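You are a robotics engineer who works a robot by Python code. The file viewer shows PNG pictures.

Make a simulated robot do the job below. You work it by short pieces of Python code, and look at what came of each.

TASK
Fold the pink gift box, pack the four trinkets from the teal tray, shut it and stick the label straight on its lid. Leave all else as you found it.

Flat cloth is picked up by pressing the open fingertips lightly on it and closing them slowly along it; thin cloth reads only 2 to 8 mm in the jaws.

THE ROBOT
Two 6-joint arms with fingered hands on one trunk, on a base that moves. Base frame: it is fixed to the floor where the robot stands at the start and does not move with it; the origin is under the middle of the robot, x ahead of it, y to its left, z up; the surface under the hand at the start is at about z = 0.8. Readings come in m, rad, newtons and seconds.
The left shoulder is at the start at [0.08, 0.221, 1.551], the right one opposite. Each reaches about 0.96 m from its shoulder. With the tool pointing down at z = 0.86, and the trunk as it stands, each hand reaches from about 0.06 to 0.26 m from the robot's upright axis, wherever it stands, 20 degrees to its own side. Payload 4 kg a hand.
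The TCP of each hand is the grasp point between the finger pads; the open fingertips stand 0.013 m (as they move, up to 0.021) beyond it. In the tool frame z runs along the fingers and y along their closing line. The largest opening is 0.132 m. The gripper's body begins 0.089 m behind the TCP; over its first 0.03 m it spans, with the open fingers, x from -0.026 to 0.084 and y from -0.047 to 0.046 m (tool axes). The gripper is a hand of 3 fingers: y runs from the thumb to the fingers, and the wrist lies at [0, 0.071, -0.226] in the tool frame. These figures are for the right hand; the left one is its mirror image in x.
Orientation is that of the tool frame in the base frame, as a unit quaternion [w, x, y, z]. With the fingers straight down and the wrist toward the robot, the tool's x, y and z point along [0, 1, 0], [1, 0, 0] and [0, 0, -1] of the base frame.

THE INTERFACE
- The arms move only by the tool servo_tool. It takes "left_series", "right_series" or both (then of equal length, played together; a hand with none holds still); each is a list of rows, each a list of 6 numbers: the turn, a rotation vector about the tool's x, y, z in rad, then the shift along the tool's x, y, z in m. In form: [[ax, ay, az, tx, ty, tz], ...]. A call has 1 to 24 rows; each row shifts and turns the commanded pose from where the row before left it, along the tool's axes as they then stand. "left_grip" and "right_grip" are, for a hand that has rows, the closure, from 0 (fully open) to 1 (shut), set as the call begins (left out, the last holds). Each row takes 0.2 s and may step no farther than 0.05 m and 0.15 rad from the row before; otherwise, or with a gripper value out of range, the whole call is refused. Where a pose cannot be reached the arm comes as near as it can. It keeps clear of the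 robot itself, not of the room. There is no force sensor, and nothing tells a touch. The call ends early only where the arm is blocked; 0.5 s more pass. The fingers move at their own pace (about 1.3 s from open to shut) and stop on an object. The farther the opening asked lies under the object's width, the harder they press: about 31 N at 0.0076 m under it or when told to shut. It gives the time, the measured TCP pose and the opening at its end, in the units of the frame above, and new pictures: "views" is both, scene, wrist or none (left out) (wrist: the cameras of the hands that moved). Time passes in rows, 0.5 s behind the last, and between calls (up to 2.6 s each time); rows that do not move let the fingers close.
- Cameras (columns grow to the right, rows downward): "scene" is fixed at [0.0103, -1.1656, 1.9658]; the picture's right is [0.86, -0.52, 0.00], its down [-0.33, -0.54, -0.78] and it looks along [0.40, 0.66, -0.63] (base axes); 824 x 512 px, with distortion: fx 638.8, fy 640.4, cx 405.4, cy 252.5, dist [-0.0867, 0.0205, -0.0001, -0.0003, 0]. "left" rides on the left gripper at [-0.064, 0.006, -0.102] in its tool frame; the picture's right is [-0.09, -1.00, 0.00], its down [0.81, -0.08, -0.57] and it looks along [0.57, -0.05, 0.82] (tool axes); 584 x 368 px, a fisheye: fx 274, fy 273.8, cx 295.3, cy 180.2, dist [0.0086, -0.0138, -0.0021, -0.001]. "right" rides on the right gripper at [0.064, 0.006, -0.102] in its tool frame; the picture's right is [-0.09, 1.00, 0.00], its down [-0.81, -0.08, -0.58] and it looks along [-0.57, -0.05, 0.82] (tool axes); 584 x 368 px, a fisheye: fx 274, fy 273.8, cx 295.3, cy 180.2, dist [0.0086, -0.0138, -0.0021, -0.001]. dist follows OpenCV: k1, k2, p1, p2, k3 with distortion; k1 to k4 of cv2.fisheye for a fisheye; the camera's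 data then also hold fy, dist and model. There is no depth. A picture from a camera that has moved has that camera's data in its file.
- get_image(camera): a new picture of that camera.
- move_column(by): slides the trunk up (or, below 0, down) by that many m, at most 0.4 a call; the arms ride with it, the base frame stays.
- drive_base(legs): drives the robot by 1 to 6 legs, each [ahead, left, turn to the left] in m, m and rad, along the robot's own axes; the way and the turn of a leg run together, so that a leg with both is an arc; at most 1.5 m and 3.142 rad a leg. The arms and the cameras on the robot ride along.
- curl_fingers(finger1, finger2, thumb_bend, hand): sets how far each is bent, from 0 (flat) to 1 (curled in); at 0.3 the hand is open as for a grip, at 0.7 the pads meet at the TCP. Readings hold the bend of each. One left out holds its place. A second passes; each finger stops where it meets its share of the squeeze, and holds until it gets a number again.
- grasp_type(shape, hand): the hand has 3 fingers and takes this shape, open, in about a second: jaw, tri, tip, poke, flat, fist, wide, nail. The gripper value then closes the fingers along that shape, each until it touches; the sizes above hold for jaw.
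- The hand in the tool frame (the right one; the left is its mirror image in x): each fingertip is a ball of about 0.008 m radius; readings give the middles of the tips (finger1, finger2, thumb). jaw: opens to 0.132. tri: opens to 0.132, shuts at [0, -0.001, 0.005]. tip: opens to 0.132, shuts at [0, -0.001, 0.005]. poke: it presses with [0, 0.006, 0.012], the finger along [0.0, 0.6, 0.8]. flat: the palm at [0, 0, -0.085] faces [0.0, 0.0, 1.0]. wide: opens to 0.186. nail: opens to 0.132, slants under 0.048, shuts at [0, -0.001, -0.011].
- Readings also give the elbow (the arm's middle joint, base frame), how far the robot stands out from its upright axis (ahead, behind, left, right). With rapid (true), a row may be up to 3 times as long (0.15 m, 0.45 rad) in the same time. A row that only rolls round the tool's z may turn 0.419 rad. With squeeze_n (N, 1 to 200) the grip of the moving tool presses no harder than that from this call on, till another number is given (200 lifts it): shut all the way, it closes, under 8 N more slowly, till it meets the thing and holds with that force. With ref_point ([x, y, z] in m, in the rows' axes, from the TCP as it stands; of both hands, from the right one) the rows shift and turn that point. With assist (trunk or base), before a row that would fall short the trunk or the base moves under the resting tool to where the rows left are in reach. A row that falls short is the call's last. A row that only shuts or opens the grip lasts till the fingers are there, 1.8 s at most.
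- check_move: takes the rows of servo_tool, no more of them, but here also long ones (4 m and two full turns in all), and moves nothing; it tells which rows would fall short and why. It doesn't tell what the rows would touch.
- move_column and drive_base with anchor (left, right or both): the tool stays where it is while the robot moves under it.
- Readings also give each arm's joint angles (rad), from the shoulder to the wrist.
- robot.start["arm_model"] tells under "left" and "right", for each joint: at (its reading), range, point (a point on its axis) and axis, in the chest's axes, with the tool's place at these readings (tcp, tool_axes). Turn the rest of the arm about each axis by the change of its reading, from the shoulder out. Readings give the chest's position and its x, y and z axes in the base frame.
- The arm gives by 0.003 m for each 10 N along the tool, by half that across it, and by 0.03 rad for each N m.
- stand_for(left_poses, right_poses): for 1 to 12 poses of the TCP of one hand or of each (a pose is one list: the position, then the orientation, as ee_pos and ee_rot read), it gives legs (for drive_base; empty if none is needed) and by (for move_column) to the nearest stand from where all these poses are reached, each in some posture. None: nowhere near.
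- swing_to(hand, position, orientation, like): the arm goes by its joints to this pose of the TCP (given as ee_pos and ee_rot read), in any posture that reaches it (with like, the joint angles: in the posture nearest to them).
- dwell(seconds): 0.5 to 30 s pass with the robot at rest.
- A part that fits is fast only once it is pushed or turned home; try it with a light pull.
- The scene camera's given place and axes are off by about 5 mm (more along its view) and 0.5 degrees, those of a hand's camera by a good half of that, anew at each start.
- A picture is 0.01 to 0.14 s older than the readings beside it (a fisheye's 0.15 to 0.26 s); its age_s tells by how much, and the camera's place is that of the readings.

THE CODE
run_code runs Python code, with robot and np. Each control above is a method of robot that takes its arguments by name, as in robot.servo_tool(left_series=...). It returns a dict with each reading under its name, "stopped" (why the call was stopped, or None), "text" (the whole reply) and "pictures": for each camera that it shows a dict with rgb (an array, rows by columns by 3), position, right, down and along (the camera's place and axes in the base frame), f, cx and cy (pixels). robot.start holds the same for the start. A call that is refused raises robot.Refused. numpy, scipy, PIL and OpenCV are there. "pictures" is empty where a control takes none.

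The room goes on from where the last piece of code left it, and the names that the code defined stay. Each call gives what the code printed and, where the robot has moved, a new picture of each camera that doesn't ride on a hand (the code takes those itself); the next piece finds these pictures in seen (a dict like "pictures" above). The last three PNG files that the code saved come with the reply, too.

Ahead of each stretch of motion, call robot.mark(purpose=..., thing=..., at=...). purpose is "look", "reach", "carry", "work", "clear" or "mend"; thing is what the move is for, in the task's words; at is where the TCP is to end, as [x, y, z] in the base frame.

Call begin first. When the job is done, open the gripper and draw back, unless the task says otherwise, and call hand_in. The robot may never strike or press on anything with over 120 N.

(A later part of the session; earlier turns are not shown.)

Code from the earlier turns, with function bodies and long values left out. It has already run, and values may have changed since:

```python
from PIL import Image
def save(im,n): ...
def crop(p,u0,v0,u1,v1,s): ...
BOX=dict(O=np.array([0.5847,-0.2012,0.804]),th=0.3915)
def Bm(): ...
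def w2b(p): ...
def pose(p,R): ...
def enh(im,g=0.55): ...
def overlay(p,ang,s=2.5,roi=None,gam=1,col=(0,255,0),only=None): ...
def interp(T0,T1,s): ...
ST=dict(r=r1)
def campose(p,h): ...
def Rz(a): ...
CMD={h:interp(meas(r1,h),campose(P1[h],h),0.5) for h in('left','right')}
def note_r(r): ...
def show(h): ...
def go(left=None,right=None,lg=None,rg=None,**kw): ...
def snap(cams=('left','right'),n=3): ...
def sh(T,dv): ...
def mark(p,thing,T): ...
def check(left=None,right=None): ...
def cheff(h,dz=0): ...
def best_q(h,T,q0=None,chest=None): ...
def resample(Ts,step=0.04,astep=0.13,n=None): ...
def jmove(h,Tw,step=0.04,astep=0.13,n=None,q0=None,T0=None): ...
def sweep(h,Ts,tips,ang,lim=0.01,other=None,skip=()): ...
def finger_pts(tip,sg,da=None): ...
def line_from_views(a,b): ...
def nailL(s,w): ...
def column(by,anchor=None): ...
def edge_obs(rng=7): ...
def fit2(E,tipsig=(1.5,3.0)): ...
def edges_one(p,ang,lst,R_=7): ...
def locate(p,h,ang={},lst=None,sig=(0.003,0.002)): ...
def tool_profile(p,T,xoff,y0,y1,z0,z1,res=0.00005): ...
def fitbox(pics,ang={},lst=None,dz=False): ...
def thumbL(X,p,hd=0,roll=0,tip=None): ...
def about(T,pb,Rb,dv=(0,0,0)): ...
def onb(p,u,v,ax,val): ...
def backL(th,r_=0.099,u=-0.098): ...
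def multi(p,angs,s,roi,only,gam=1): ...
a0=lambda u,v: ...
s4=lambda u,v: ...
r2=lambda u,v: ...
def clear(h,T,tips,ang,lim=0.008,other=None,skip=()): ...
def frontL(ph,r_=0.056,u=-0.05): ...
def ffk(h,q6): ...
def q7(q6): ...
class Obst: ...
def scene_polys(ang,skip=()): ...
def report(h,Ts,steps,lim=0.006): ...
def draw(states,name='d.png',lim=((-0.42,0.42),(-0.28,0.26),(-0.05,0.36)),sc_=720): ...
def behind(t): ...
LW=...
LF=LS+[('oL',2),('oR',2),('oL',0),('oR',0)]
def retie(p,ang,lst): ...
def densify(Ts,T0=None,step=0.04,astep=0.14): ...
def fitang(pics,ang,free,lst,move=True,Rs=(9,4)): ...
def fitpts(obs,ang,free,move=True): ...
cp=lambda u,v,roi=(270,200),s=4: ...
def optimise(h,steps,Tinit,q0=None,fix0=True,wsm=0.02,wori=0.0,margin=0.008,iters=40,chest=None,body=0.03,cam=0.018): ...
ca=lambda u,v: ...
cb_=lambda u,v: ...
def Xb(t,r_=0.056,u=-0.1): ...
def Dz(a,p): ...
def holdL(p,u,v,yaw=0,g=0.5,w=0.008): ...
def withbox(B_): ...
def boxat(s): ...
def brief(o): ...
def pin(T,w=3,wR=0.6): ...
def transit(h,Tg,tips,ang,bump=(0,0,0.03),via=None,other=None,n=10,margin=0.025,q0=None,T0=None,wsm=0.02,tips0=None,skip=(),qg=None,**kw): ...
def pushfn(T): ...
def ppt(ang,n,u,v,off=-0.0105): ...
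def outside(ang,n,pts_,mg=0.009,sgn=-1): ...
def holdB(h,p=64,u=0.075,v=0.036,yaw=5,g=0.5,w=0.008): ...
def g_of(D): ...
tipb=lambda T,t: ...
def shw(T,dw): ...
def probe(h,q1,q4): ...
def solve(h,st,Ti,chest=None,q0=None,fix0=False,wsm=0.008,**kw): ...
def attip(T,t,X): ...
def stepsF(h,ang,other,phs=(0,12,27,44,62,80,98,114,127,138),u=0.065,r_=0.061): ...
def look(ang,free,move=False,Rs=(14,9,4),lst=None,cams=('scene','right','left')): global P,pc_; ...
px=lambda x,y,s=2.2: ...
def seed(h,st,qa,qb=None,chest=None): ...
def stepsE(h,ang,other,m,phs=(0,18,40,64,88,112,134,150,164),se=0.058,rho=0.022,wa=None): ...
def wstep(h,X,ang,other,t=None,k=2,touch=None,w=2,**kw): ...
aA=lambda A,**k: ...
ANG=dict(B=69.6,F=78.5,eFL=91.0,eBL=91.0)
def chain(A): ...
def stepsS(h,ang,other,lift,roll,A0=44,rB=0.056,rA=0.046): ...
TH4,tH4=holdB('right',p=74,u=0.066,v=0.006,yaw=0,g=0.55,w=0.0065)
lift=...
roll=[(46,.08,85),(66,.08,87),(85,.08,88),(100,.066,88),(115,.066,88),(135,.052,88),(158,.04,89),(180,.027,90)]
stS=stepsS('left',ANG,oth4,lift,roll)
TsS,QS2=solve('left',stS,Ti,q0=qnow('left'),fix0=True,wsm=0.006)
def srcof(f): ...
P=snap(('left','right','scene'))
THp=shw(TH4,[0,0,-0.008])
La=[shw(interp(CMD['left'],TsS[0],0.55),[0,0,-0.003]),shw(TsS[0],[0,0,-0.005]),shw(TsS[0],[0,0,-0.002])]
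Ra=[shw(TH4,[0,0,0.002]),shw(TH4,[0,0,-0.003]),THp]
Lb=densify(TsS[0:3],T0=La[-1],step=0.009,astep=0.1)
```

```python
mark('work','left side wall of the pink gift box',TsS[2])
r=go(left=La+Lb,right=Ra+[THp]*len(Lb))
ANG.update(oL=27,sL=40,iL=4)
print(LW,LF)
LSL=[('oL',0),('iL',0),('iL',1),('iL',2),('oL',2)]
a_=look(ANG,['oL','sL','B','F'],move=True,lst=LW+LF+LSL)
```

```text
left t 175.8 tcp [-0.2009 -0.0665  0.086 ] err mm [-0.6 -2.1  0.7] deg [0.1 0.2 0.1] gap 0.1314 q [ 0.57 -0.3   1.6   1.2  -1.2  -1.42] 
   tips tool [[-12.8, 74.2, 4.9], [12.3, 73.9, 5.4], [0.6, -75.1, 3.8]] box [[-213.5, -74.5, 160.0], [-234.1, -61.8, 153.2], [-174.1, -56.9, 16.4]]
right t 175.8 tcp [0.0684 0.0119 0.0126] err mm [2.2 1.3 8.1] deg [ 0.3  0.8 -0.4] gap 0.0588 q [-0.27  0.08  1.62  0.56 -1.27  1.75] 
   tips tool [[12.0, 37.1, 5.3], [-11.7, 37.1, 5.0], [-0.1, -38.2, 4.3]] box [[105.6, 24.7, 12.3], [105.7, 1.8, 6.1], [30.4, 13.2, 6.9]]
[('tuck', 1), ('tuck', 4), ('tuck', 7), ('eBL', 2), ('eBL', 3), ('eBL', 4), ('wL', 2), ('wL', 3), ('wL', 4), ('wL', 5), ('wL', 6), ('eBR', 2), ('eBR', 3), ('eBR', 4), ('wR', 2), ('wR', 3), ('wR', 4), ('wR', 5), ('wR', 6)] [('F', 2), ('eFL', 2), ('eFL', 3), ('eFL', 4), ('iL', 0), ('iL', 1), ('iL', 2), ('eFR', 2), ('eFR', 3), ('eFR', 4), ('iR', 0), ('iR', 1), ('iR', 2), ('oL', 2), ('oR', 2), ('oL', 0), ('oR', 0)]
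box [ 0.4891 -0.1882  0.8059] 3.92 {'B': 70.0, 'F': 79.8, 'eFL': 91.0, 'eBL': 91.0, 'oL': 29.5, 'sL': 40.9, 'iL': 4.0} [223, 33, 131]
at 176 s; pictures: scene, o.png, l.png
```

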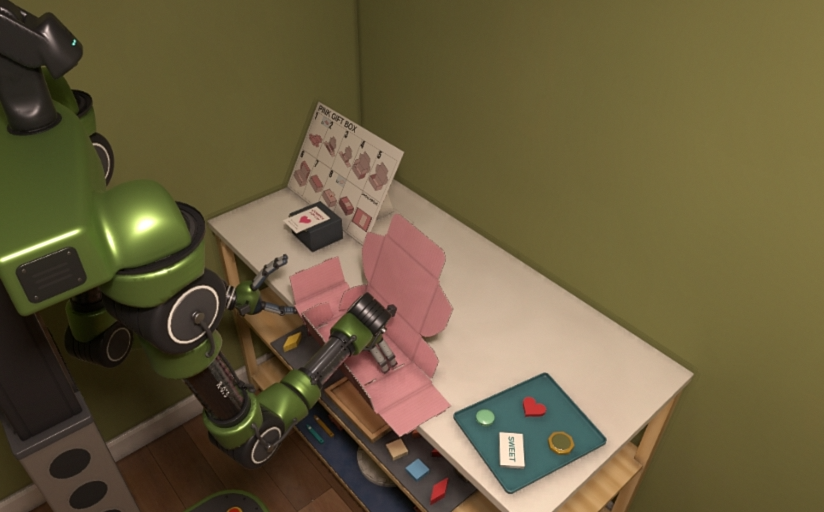

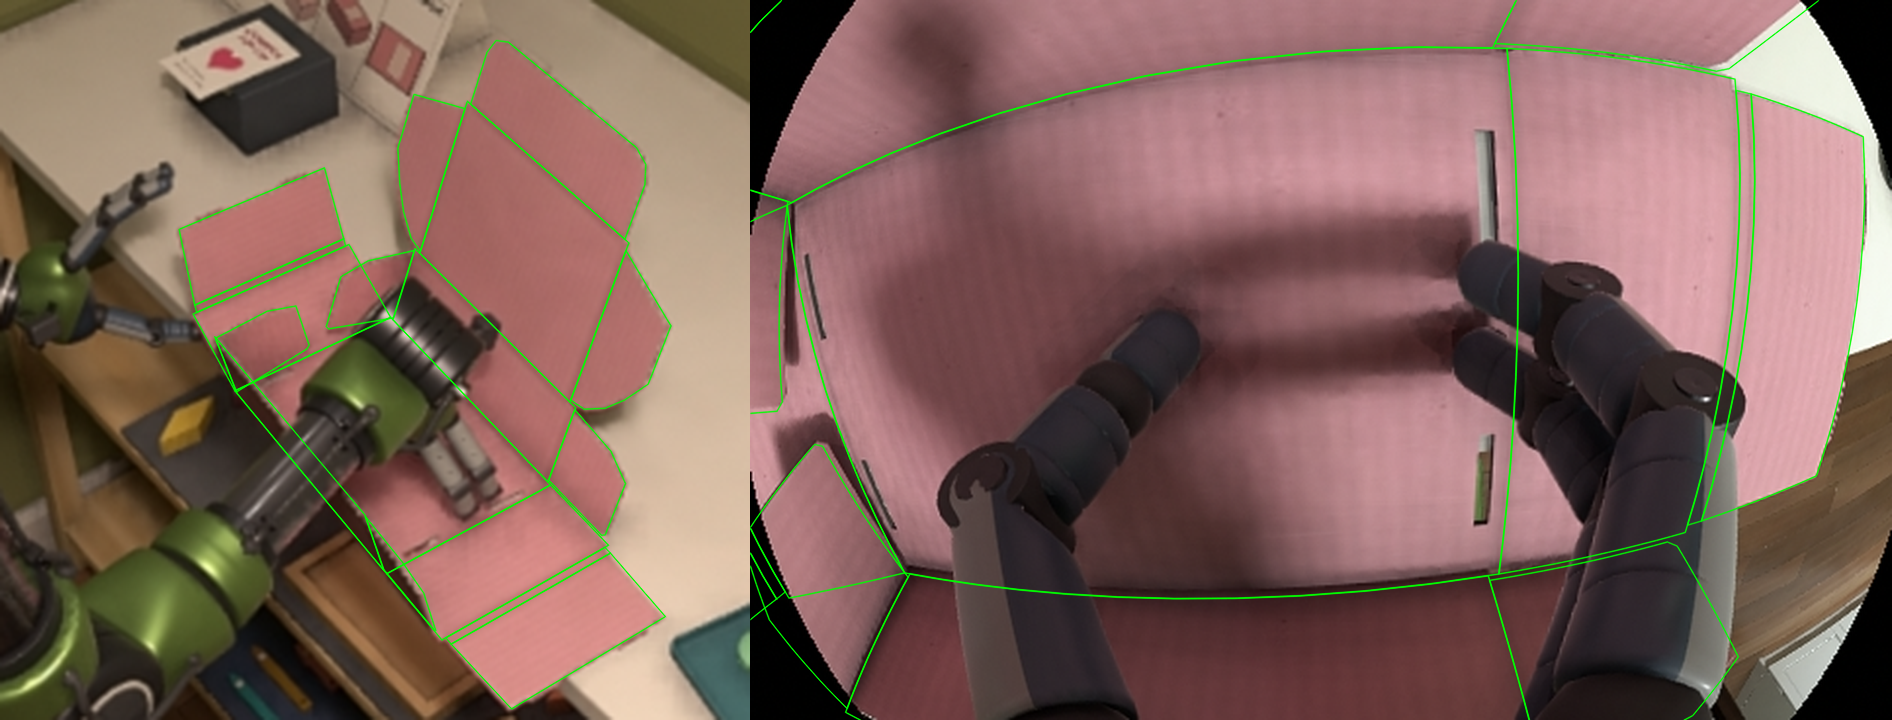

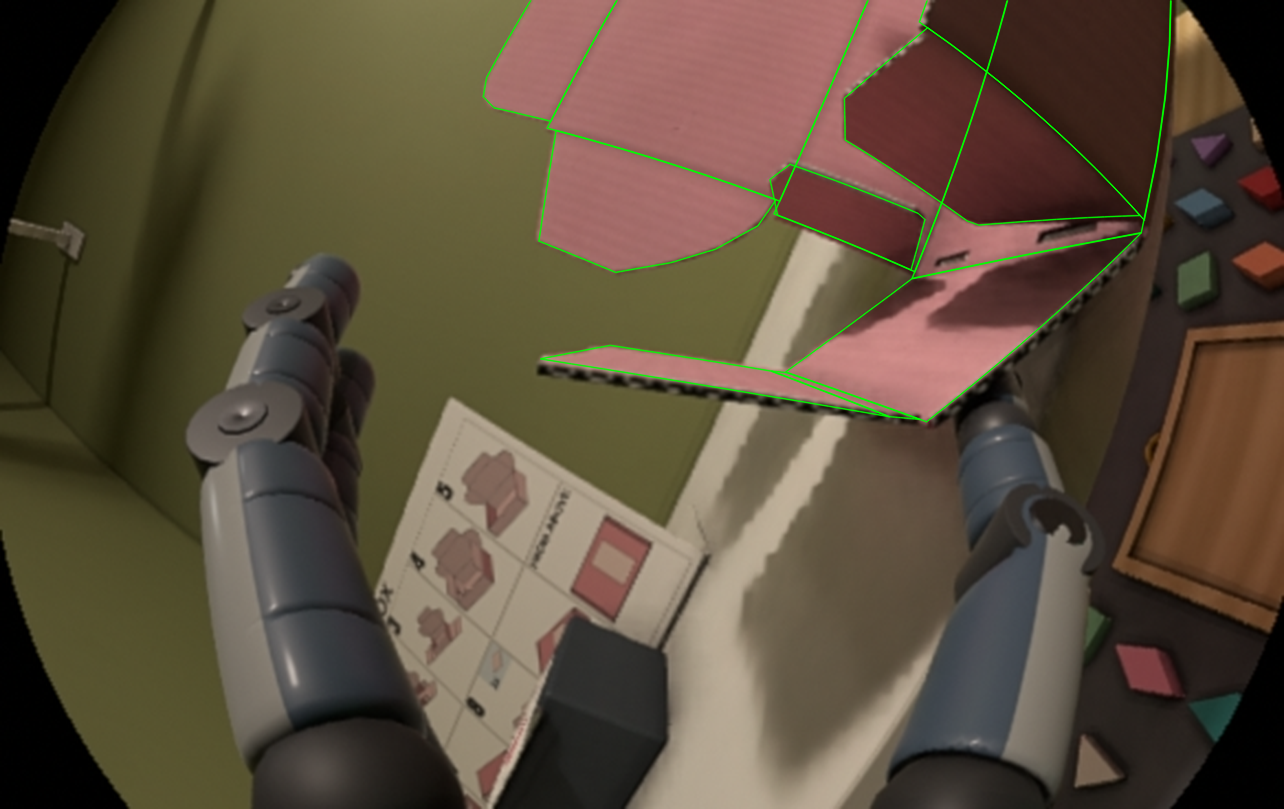

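```python
Wold=pose(np.array([0.4871,-0.1897,0.8059]),Rz(4.67)@(Rz(-np.degrees(BOX['th']))@Bm()))
Wnew=pose(BOX['O'],Bm())
TsS=[Wnew@np.linalg.inv(Wold)@T for T in TsS]
ANG.update(B=70,F=79.8)
La=densify(TsS[3:6],T0=CMD['left'],step=0.025,astep=0.148)
Lb=densify(TsS[6:9],T0=La[-1],step=0.03,astep=0.148)
print(len(La),len(Lb),[tipb(T,s_['tips'][2]).round(4).tolist() for T,s_ in zip(TsS[3:9],stS[3:9])])
mark('work','left side wall of the pink gift box',TsS[8])
r=go(left=La)
r=go(left=Lb,lg=g_of(0.08))
show('right')
ANG.update(oL=85,sL=42,iL=4)
a_=look(ANG,['oL','sL','B','F'],move=True,lst=LW+LF+LSL)
```

```text
4 6 [[-0.1661, -0.045, 0.0305], [-0.1573, -0.036, 0.0412], [-0.1487, -0.029, 0.048], [-0.1435, -0.0241, 0.0509], [-0.138, -0.019, 0.0533], [-0.1331, -0.0121, 0.0533]]
left t 177.3 tcp [-0.1612 -0.0288  0.1225] err mm [-1.  -3.3  0.4] deg [-0.1  0.2  0.2] gap 0.1318 q [ 0.42 -0.18  1.77  0.87 -1.4  -1.22] 
   tips tool [[-12.8, 74.2, 4.9], [12.3, 73.9, 5.4], [0.0, -73.4, 4.9]] box [[-157.0, -27.1, 197.8], [-175.2, -10.3, 193.9], [-149.5, -31.6, 49.9]]
left t 179.2 tcp [-0.1237 -0.0055  0.0998] err mm [-2.5 -2.2  8.6] deg [ 0.7 -0.1  0. ] gap 0.0504 q [ 0.18  0.01  1.78  0.39 -1.66 -1.17] 
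   tips tool [[-12.3, 39.8, 5.2], [12.3, 39.6, 5.6], [0.0, -25.8, 2.1]] box [[-98.5, -3.1, 133.2], [-111.8, 17.5, 132.6], [-131.6, -11.1, 75.8]]
right t 179.2 tcp [0.0701 0.0108 0.0125] err mm [2.7 1.4 8. ] deg [ 0.6  0.8 -0.2] gap 0.0592 q [-0.27  0.08  1.61  0.56 -1.27  1.74] 
   tips tool [[12.0, 37.1, 5.3], [-12.7, 36.7, 3.9], [0.2, -39.3, 4.8]] box [[107.2, 24.1, 12.3], [107.2, -0.0, 6.7], [31.0, 12.0, 6.3]]
box [ 0.4885 -0.1861  0.8059] 3.92 {'B': 69.5, 'F': 79.6, 'eFL': 91.0, 'eBL': 91.0, 'oL': 89.4, 'sL': 40.9, 'iL': 4.0} [216, 45, 105]
at 180 s; pictures: scene, o.png, l.png
```

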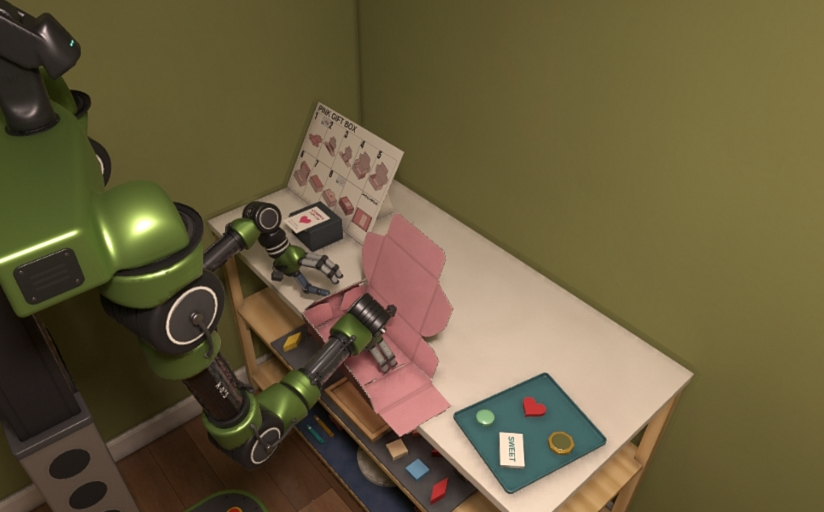

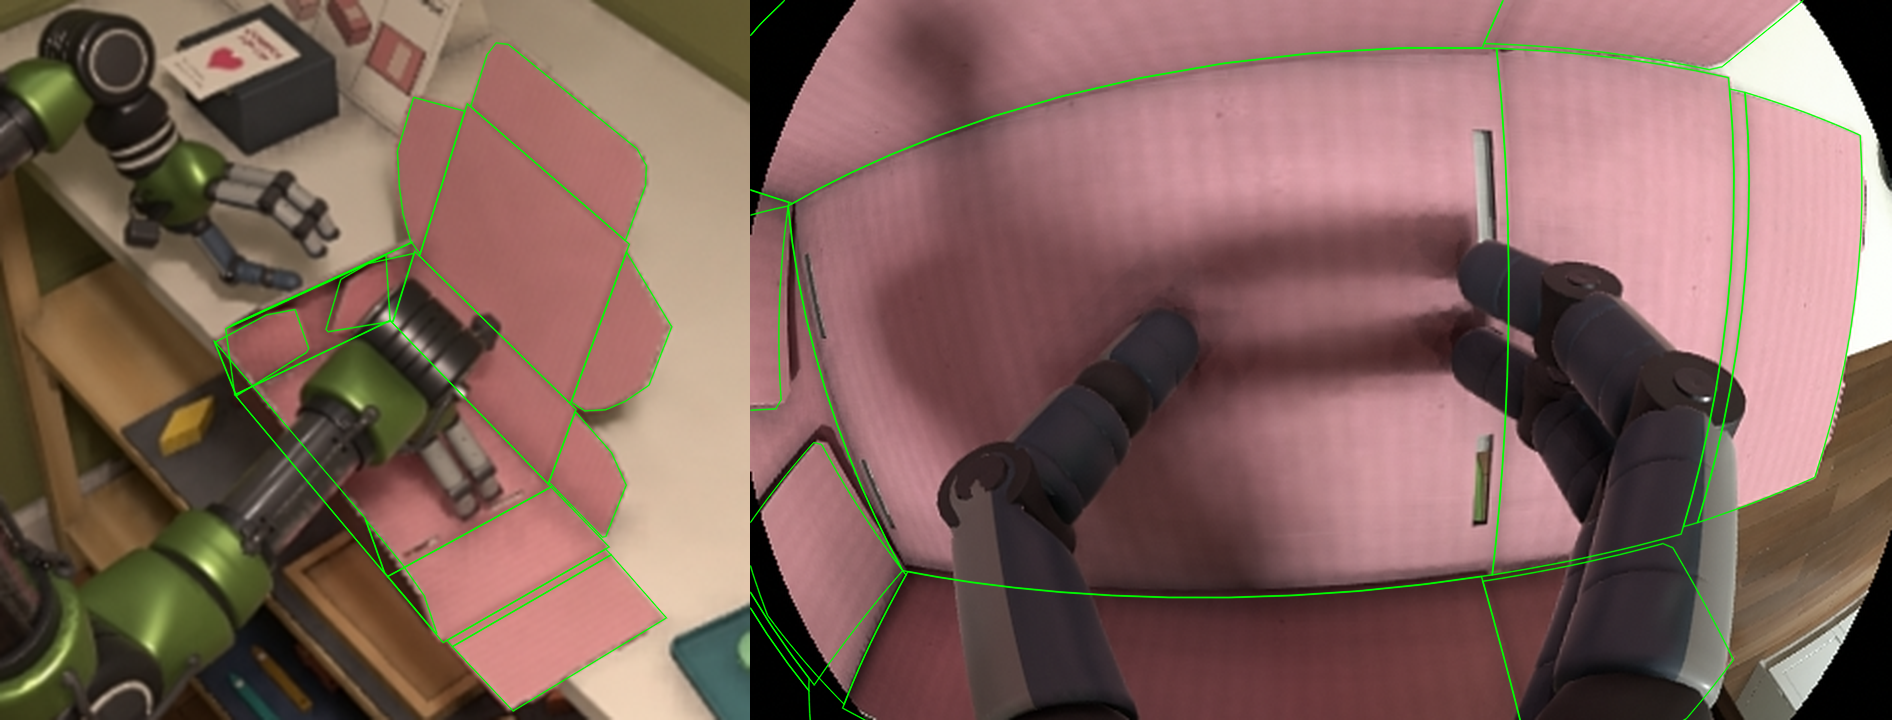

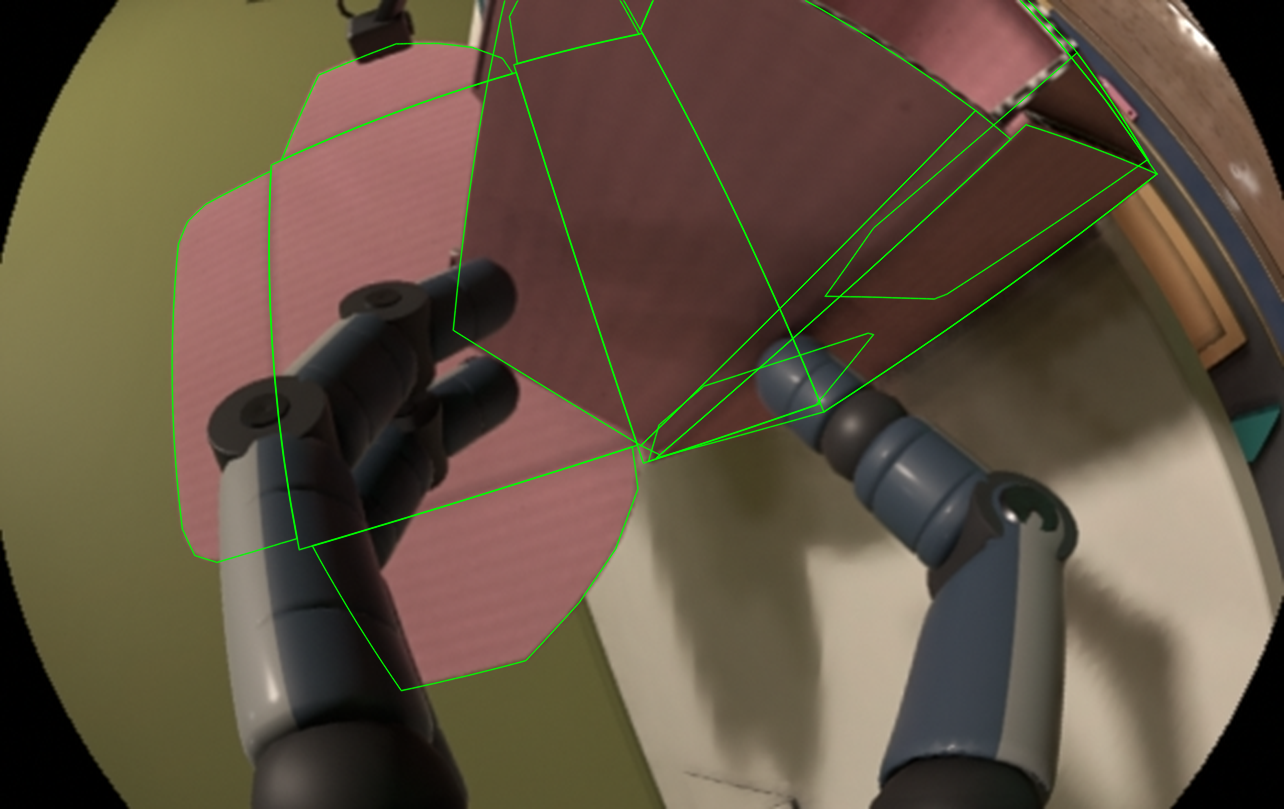

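```python
print(r['text'])
r=robot.dwell(seconds=0.5);note_r(r);show('left');show('right')
print(r['left_bend'],r['chest position'])
P=snap(['scene','left','right'])
save(np.hstack([crop(P['scene'],250,230,390,370,6),enh(crop(P['left'],230,70,450,290,840/220),0.6)]),'o.png')
Cc=campose(robot.get_image(camera='left')['pictures']['left'],'left');print(((Cc[:3,3]-CMD['left'][:3,3])@Bm()*1000).round(1))
```

```text
t: 179.2
left_ee_pos: [0.4751, -0.0651, 0.9057]
left_ee_rot: [0.5, 0.804, 0.275, 0.164]
left_finger_gap: 0.0504
left_shape: jaw
left_bend: [0.51, 0.51, 0.58]
left_fingertips: [[-0.0123, 0.0398, 0.0052], [0.0123, 0.0396, 0.0056], [0.0, -0.0258, 0.0021]]
left_joint angles: [0.178, 0.012, 0.0, 1.785, 0.391, -1.658, -1.166]
left_elbow: [0.0486, -0.0336, 1.0295]
right_ee_pos: [0.5046, -0.2574, 0.8184]
right_ee_rot: [0.015, 0.989, 0.041, 0.141]
right_finger_gap: 0.0592
right_shape: jaw
right_bend: [0.52, 0.53, 0.52]
right_fingertips: [[0.012, 0.0371, 0.0053], [-0.0127, 0.0367, 0.0039], [0.0002, -0.0393, 0.0048]]
right_joint angles: [-0.272, 0.084, 0.0, 1.614, 0.562, -1.269, 1.744]
right_elbow: [0.1307, -0.4571, 1.0337]
left joints allow a turn about the tool's z of: [1.571, -0.873]
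trunk travel left (down, up): [-0.655, 0.185]
robot x, y, heading: [-0.042, -0.2757, 0.131]
stands out: [0.595, 0.29, 0.344, 0.309]
chest position: [-0.0412, -0.2773, 1.4038]
chest axes: [[0.9911, 0.1334, 0.0012], [-0.1334, 0.9911, 0.0001], [-0.0012, -0.0003, 1.0]]
left t 182.7 tcp [-0.1197 -0.0025  0.1048] err mm [-0.5  0.3 13.6] deg [ 1. -0.  0.] gap 0.054 q [ 0.18  0.02  1.8   0.39 -1.67 -1.16] 
   tips tool [[-12.3, 39.8, 5.2], [12.3, 39.6, 5.6], [0.5, -29.8, 3.1]] box [[-94.4, -0.2, 138.2], [-107.7, 20.4, 137.7], [-128.5, -8.0, 76.7]]
right t 182.7 tcp [0.0721 0.0126 0.0136] err mm [2.6 2.8 9.1] deg [ 0.7  0.5 -0.3] gap 0.0605 q [-0.27  0.08  1.61  0.56 -1.27  1.74] 
   tips tool [[12.0, 37.1, 5.3], [-13.6, 38.9, 4.5], [0.0, -39.8, 3.5]] box [[109.2, 25.9, 13.5], [111.5, 1.1, 7.2], [32.5, 13.3, 8.4]]
[0.51, 0.51, 0.56] [-0.0426, -0.2785, 1.4024]
[-0.1 -0.5 14.3]
at 184 s; pictures: scene, o.png
```

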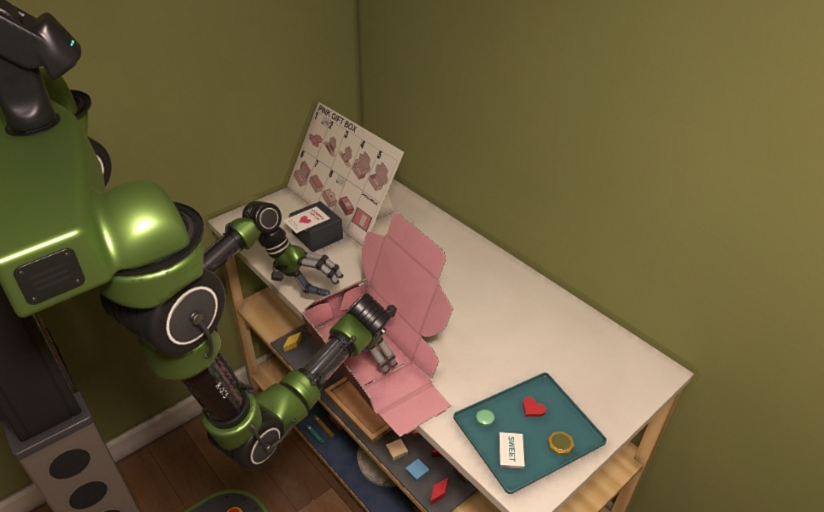

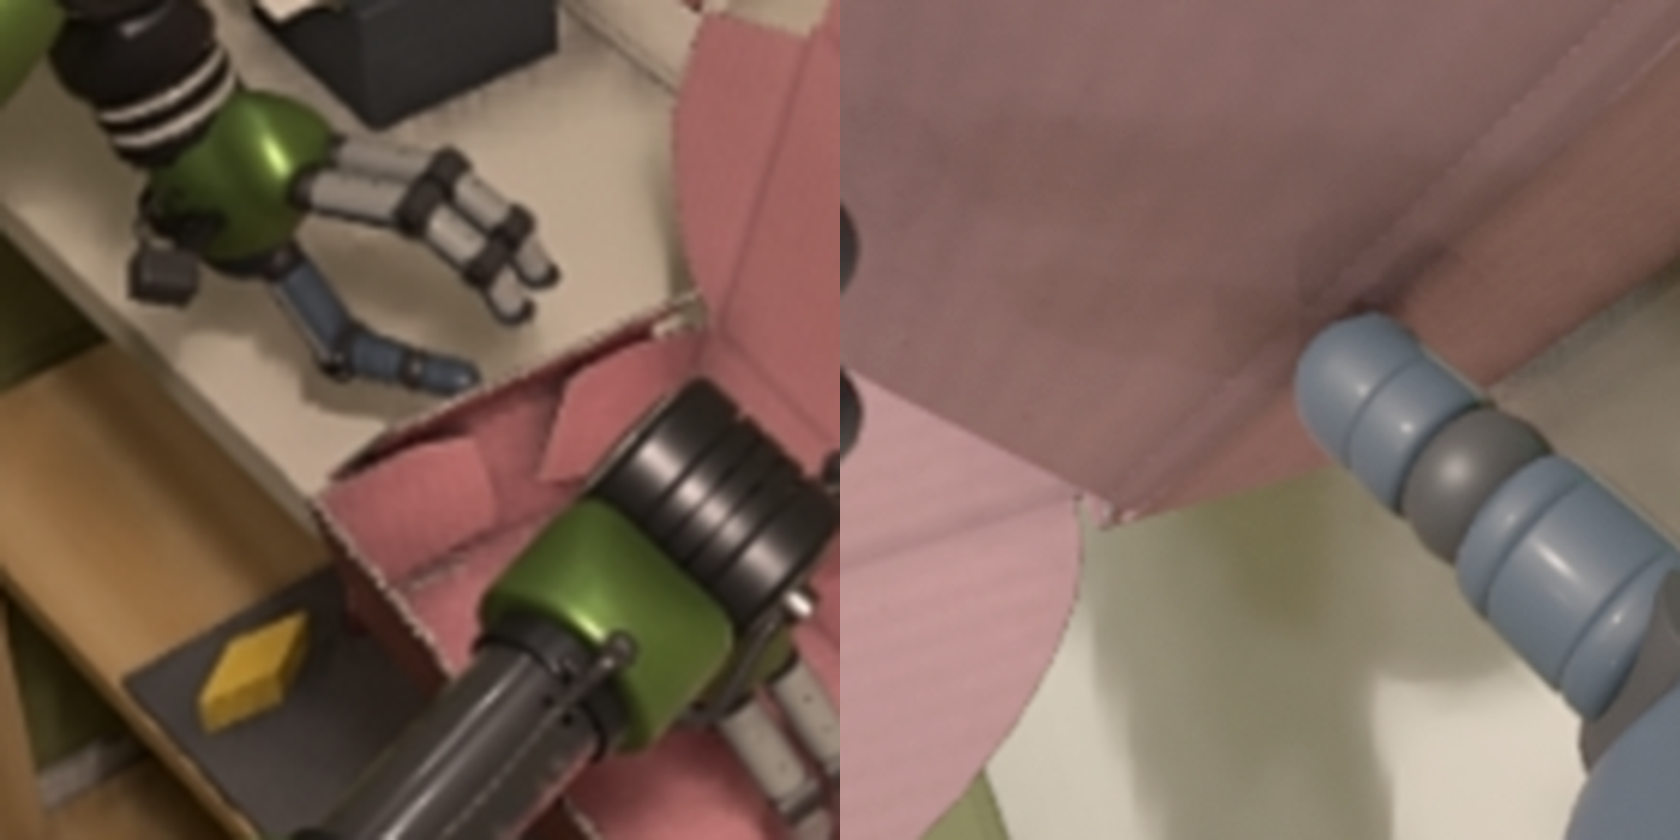

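```python
T1=sh(CMD['left'],[-0.004,0,0.005]);T2=sh(CMD['left'],[-0.009,0,0.004])
mark('mend','left side wall of the pink gift box',T2)
r=go(left=[T1,T2]);show('right')
a_=look(dict(ANG,oL=86),['oL','sL','B','F'],move=True,lst=LW+LF+LSL)
show('left')
```

```text
left t 185.5 tcp [-0.1316 -0.002   0.1092] err mm [-3.5  0.9 14. ] deg [1.1 0.4 0. ] gap 0.0579 q [ 0.2   0.03  1.8   0.39 -1.69 -1.18] 
   tips tool [[-12.3, 39.8, 5.2], [12.3, 39.6, 5.6], [0.4, -35.0, 4.2]] box [[-106.1, 0.2, 142.4], [-119.4, 20.9, 142.1], [-141.8, -8.2, 76.0]]
right t 185.5 tcp [0.0707 0.0126 0.0129] err mm [1.2 2.8 8.4] deg [ 0.7  0.5 -0.3] gap 0.0597 q [-0.27  0.08  1.62  0.56 -1.27  1.74] 
   tips tool [[12.0, 37.1, 5.3], [-12.4, 38.0, 4.6], [-0.4, -39.2, 3.6]] box [[107.8, 25.9, 12.8], [109.1, 2.3, 6.7], [31.7, 12.9, 7.6]]
box [ 0.488  -0.1847  0.8059] 3.79 {'B': 68.9, 'F': 77.9, 'eFL': 91.0, 'eBL': 91.0, 'oL': 79.1, 'sL': 49.2, 'iL': 4.0} [224, 42, 100]
left t 185.5 tcp [-0.1302 -0.0019  0.1092] err mm [-3.5  0.8 14. ] deg [1.1 0.4 0. ] gap 0.0579 q [ 0.2   0.03  1.8   0.39 -1.69 -1.18] 
   tips tool [[-12.3, 39.8, 5.2], [12.3, 39.6, 5.6], [0.4, -35.0, 4.2]] box [[-104.7, 0.3, 142.4], [-118.0, 21.0, 142.1], [-140.4, -8.2, 76.0]]
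at 185 s; pictures: scene, o.png, l.png
```

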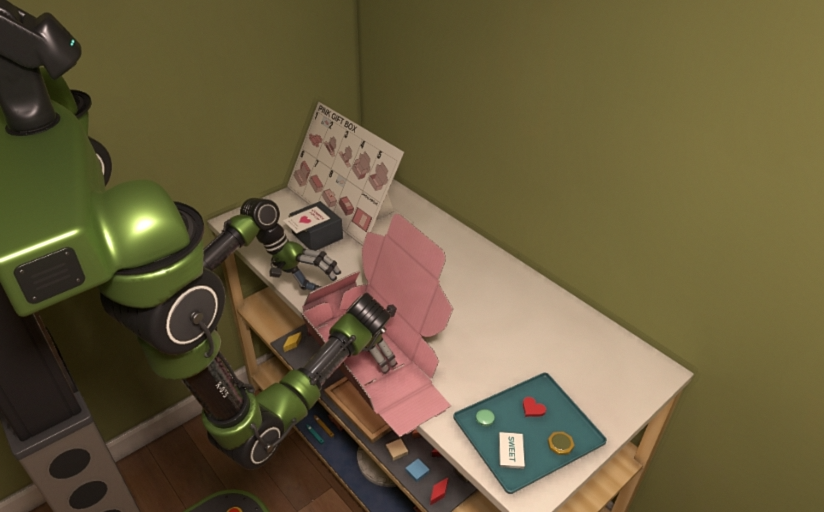

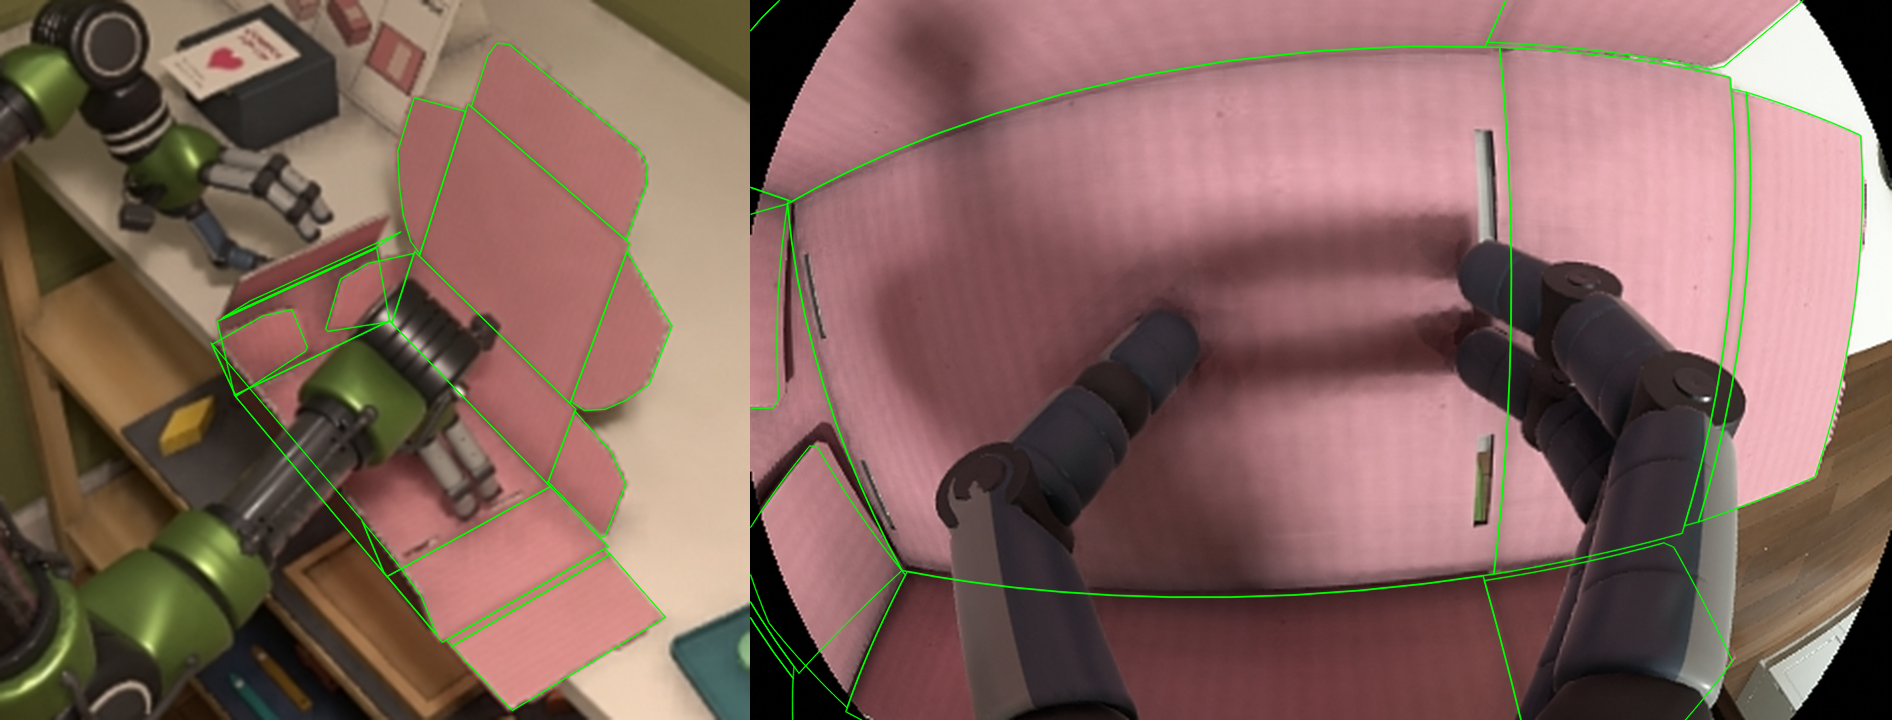

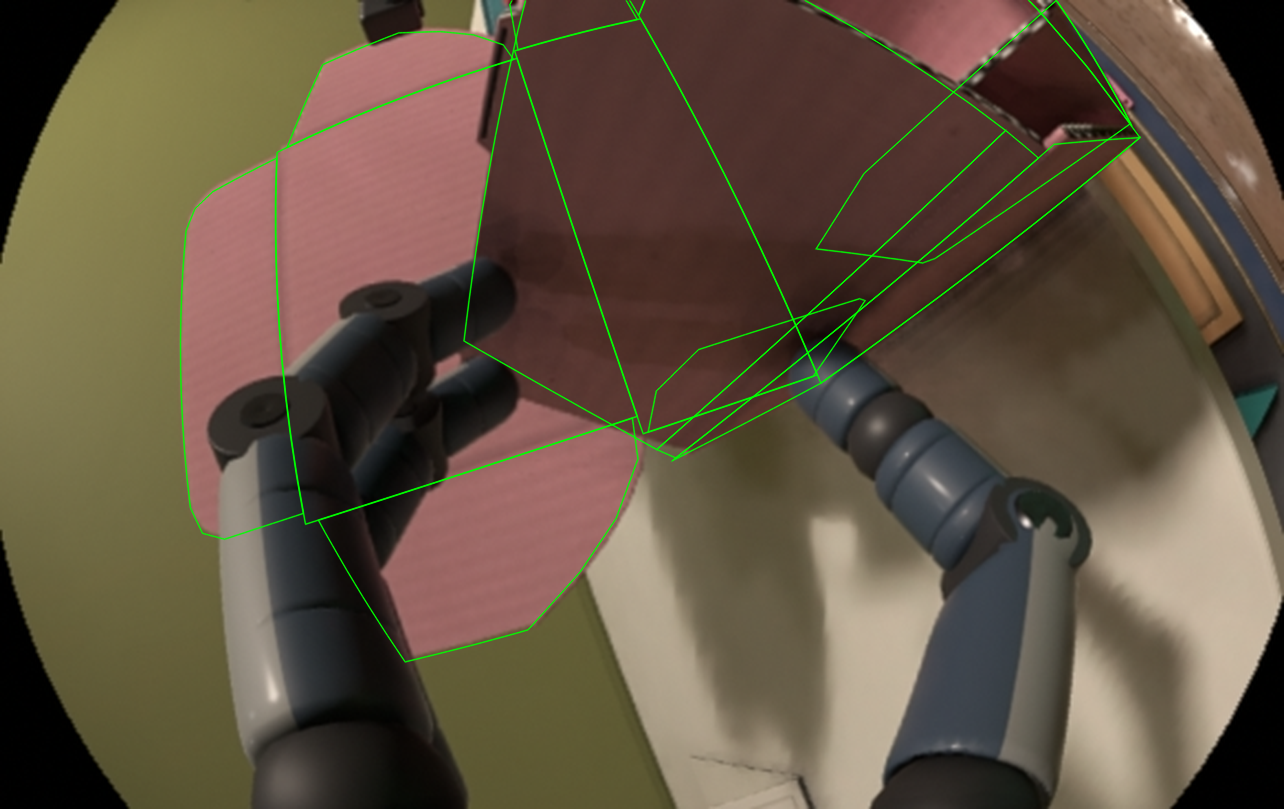

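```python
T1=sh(CMD['left'],[-0.001,0,0.006]);T2=sh(CMD['left'],[-0.002,0,0.012])
mark('mend','left side wall of the pink gift box',T2)
r=go(left=[T1,T2]);show('right');print(r['left_bend'],r['chest position'])
```

```text
left t 186.6 tcp [-0.1326 -0.0006  0.1173] err mm [-3.9  2.1 10.1] deg [1.4 0.8 0. ] gap 0.0672 q [ 0.2   0.03  1.82  0.38 -1.71 -1.18] 
   tips tool [[-12.3, 39.8, 5.2], [12.3, 39.6, 5.6], [-0.5, -45.9, 3.9]] box [[-106.8, 1.4, 150.4], [-120.2, 22.0, 150.2], [-146.9, -10.3, 74.6]]
right t 186.6 tcp [0.0719 0.0132 0.013 ] err mm [1.  2.8 8.5] deg [ 0.5  0.8 -0.4] gap 0.0591 q [-0.27  0.08  1.62  0.56 -1.27  1.74] 
   tips tool [[12.0, 37.1, 5.3], [-12.4, 38.0, 4.6], [-0.4, -39.2, 3.6]] box [[109.0, 26.5, 12.7], [110.3, 2.9, 6.7], [32.9, 13.4, 7.8]]
[0.51, 0.51, 0.48] [-0.0398, -0.2768, 1.4016]
at 187 s; pictures: scene
```

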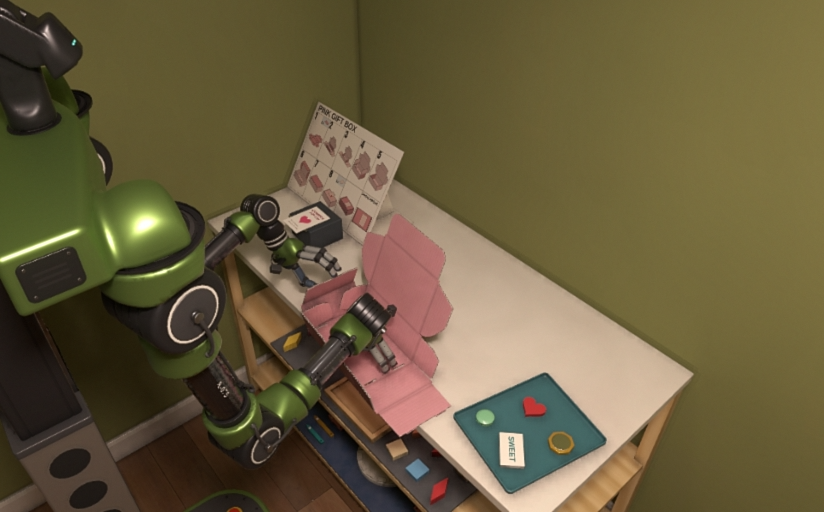

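```python
r=robot.dwell(seconds=0.5);note_r(r);show('left');show('right');print(r['left_bend'],r['chest position'])
a_=look(dict(ANG,oL=75,sL=42),['oL','sL','B','F'],move=True,lst=LW+LF+LSL)
```

```text
left t 187.1 tcp [-0.1326 -0.0011  0.1169] err mm [-3.9  1.6  9.7] deg [1.4 0.8 0. ] gap 0.0671 q [ 0.2   0.03  1.82  0.38 -1.71 -1.18] 
   tips tool [[-12.3, 39.8, 5.2], [12.3, 39.6, 5.6], [-0.1, -44.7, 3.7]] box [[-106.8, 0.9, 150.0], [-120.2, 21.5, 149.8], [-146.8, -10.3, 75.4]]
right t 187.1 tcp [0.072  0.0132 0.0132] err mm [1.1 2.8 8.7] deg [ 0.7  0.8 -0.2] gap 0.0592 q [-0.27  0.08  1.62  0.56 -1.27  1.74] 
   tips tool [[12.0, 37.1, 5.3], [-12.4, 38.0, 4.6], [-0.4, -39.2, 3.6]] box [[109.0, 26.6, 13.0], [110.4, 3.0, 6.9], [33.0, 13.4, 8.0]]
[0.51, 0.51, 0.48] [-0.0399, -0.277, 1.4016]
box [ 0.4884 -0.1866  0.8059] 3.92 {'B': 69.3, 'F': 79.6, 'eFL': 91.0, 'eBL': 91.0, 'oL': 74.9, 'sL': 35.3, 'iL': 4.0} [231, 39, 107]
at 187 s; pictures: scene, o.png, l.png
```

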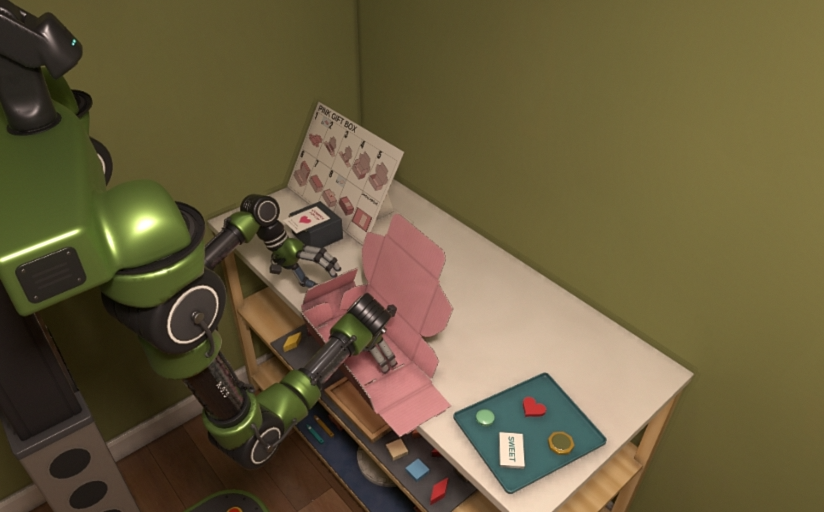

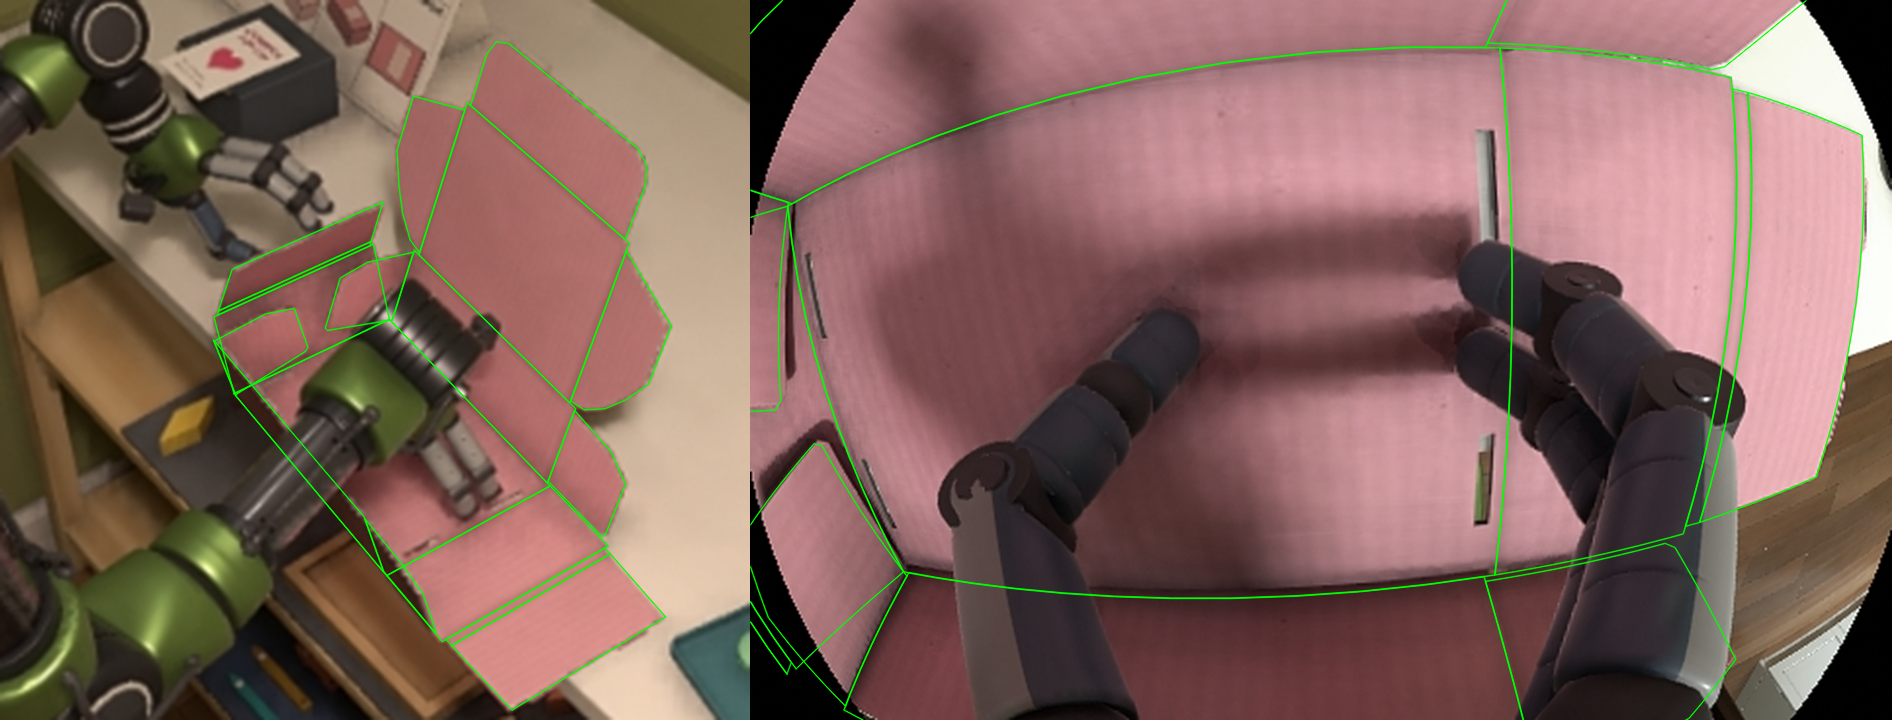

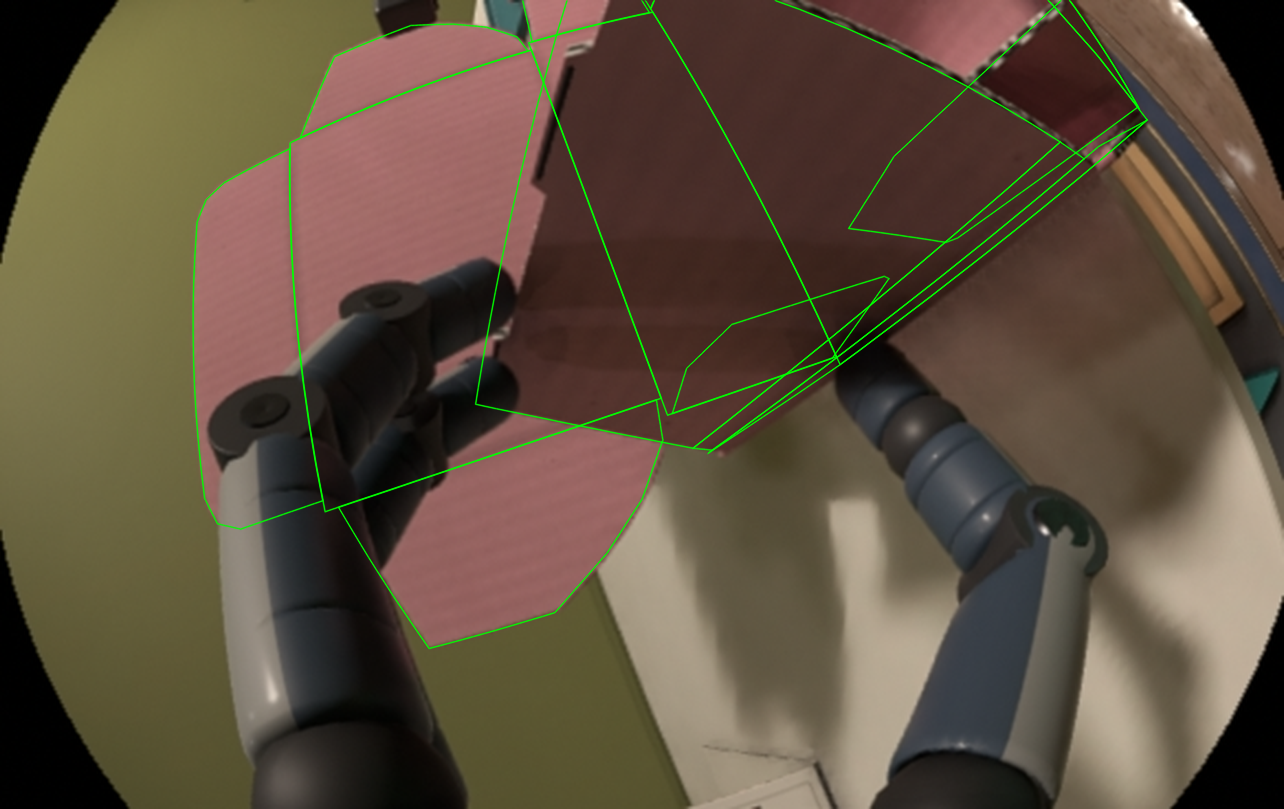

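```python
T1=sh(CMD['left'],[0,0,0.003]);T2=sh(CMD['left'],[0.001,0,0.005])
mark('mend','left side wall of the pink gift box',T2)
r=go(left=[T1,T2,T2],lg=g_of(0.07));show('right');print(r['left_bend'],r['chest position'])
```

```text
left t 188.4 tcp [-0.1311 -0.0042  0.1144] err mm [-1.5 -1.5  2.2] deg [0.2 0.2 0. ] gap 0.0505 q [ 0.2   0.03  1.82  0.39 -1.72 -1.17] 
   tips tool [[-12.6, 34.6, 5.0], [11.5, 34.7, 5.2], [0.1, -33.6, 3.9]] box [[-107.6, -3.3, 143.2], [-120.7, 17.0, 142.8], [-140.7, -11.1, 82.7]]
right t 188.4 tcp [0.0703 0.0128 0.013 ] err mm [1.3 2.9 8.5] deg [ 0.4  0.7 -0.4] gap 0.0595 q [-0.27  0.08  1.62  0.56 -1.27  1.74] 
   tips tool [[12.0, 37.1, 5.3], [-12.4, 38.0, 4.6], [-0.4, -39.2, 3.6]] box [[107.4, 26.0, 12.8], [108.7, 2.4, 6.8], [31.3, 13.2, 7.8]]
[0.54, 0.54, 0.55] [-0.0408, -0.2759, 1.4026]
at 188 s; pictures: scene
```

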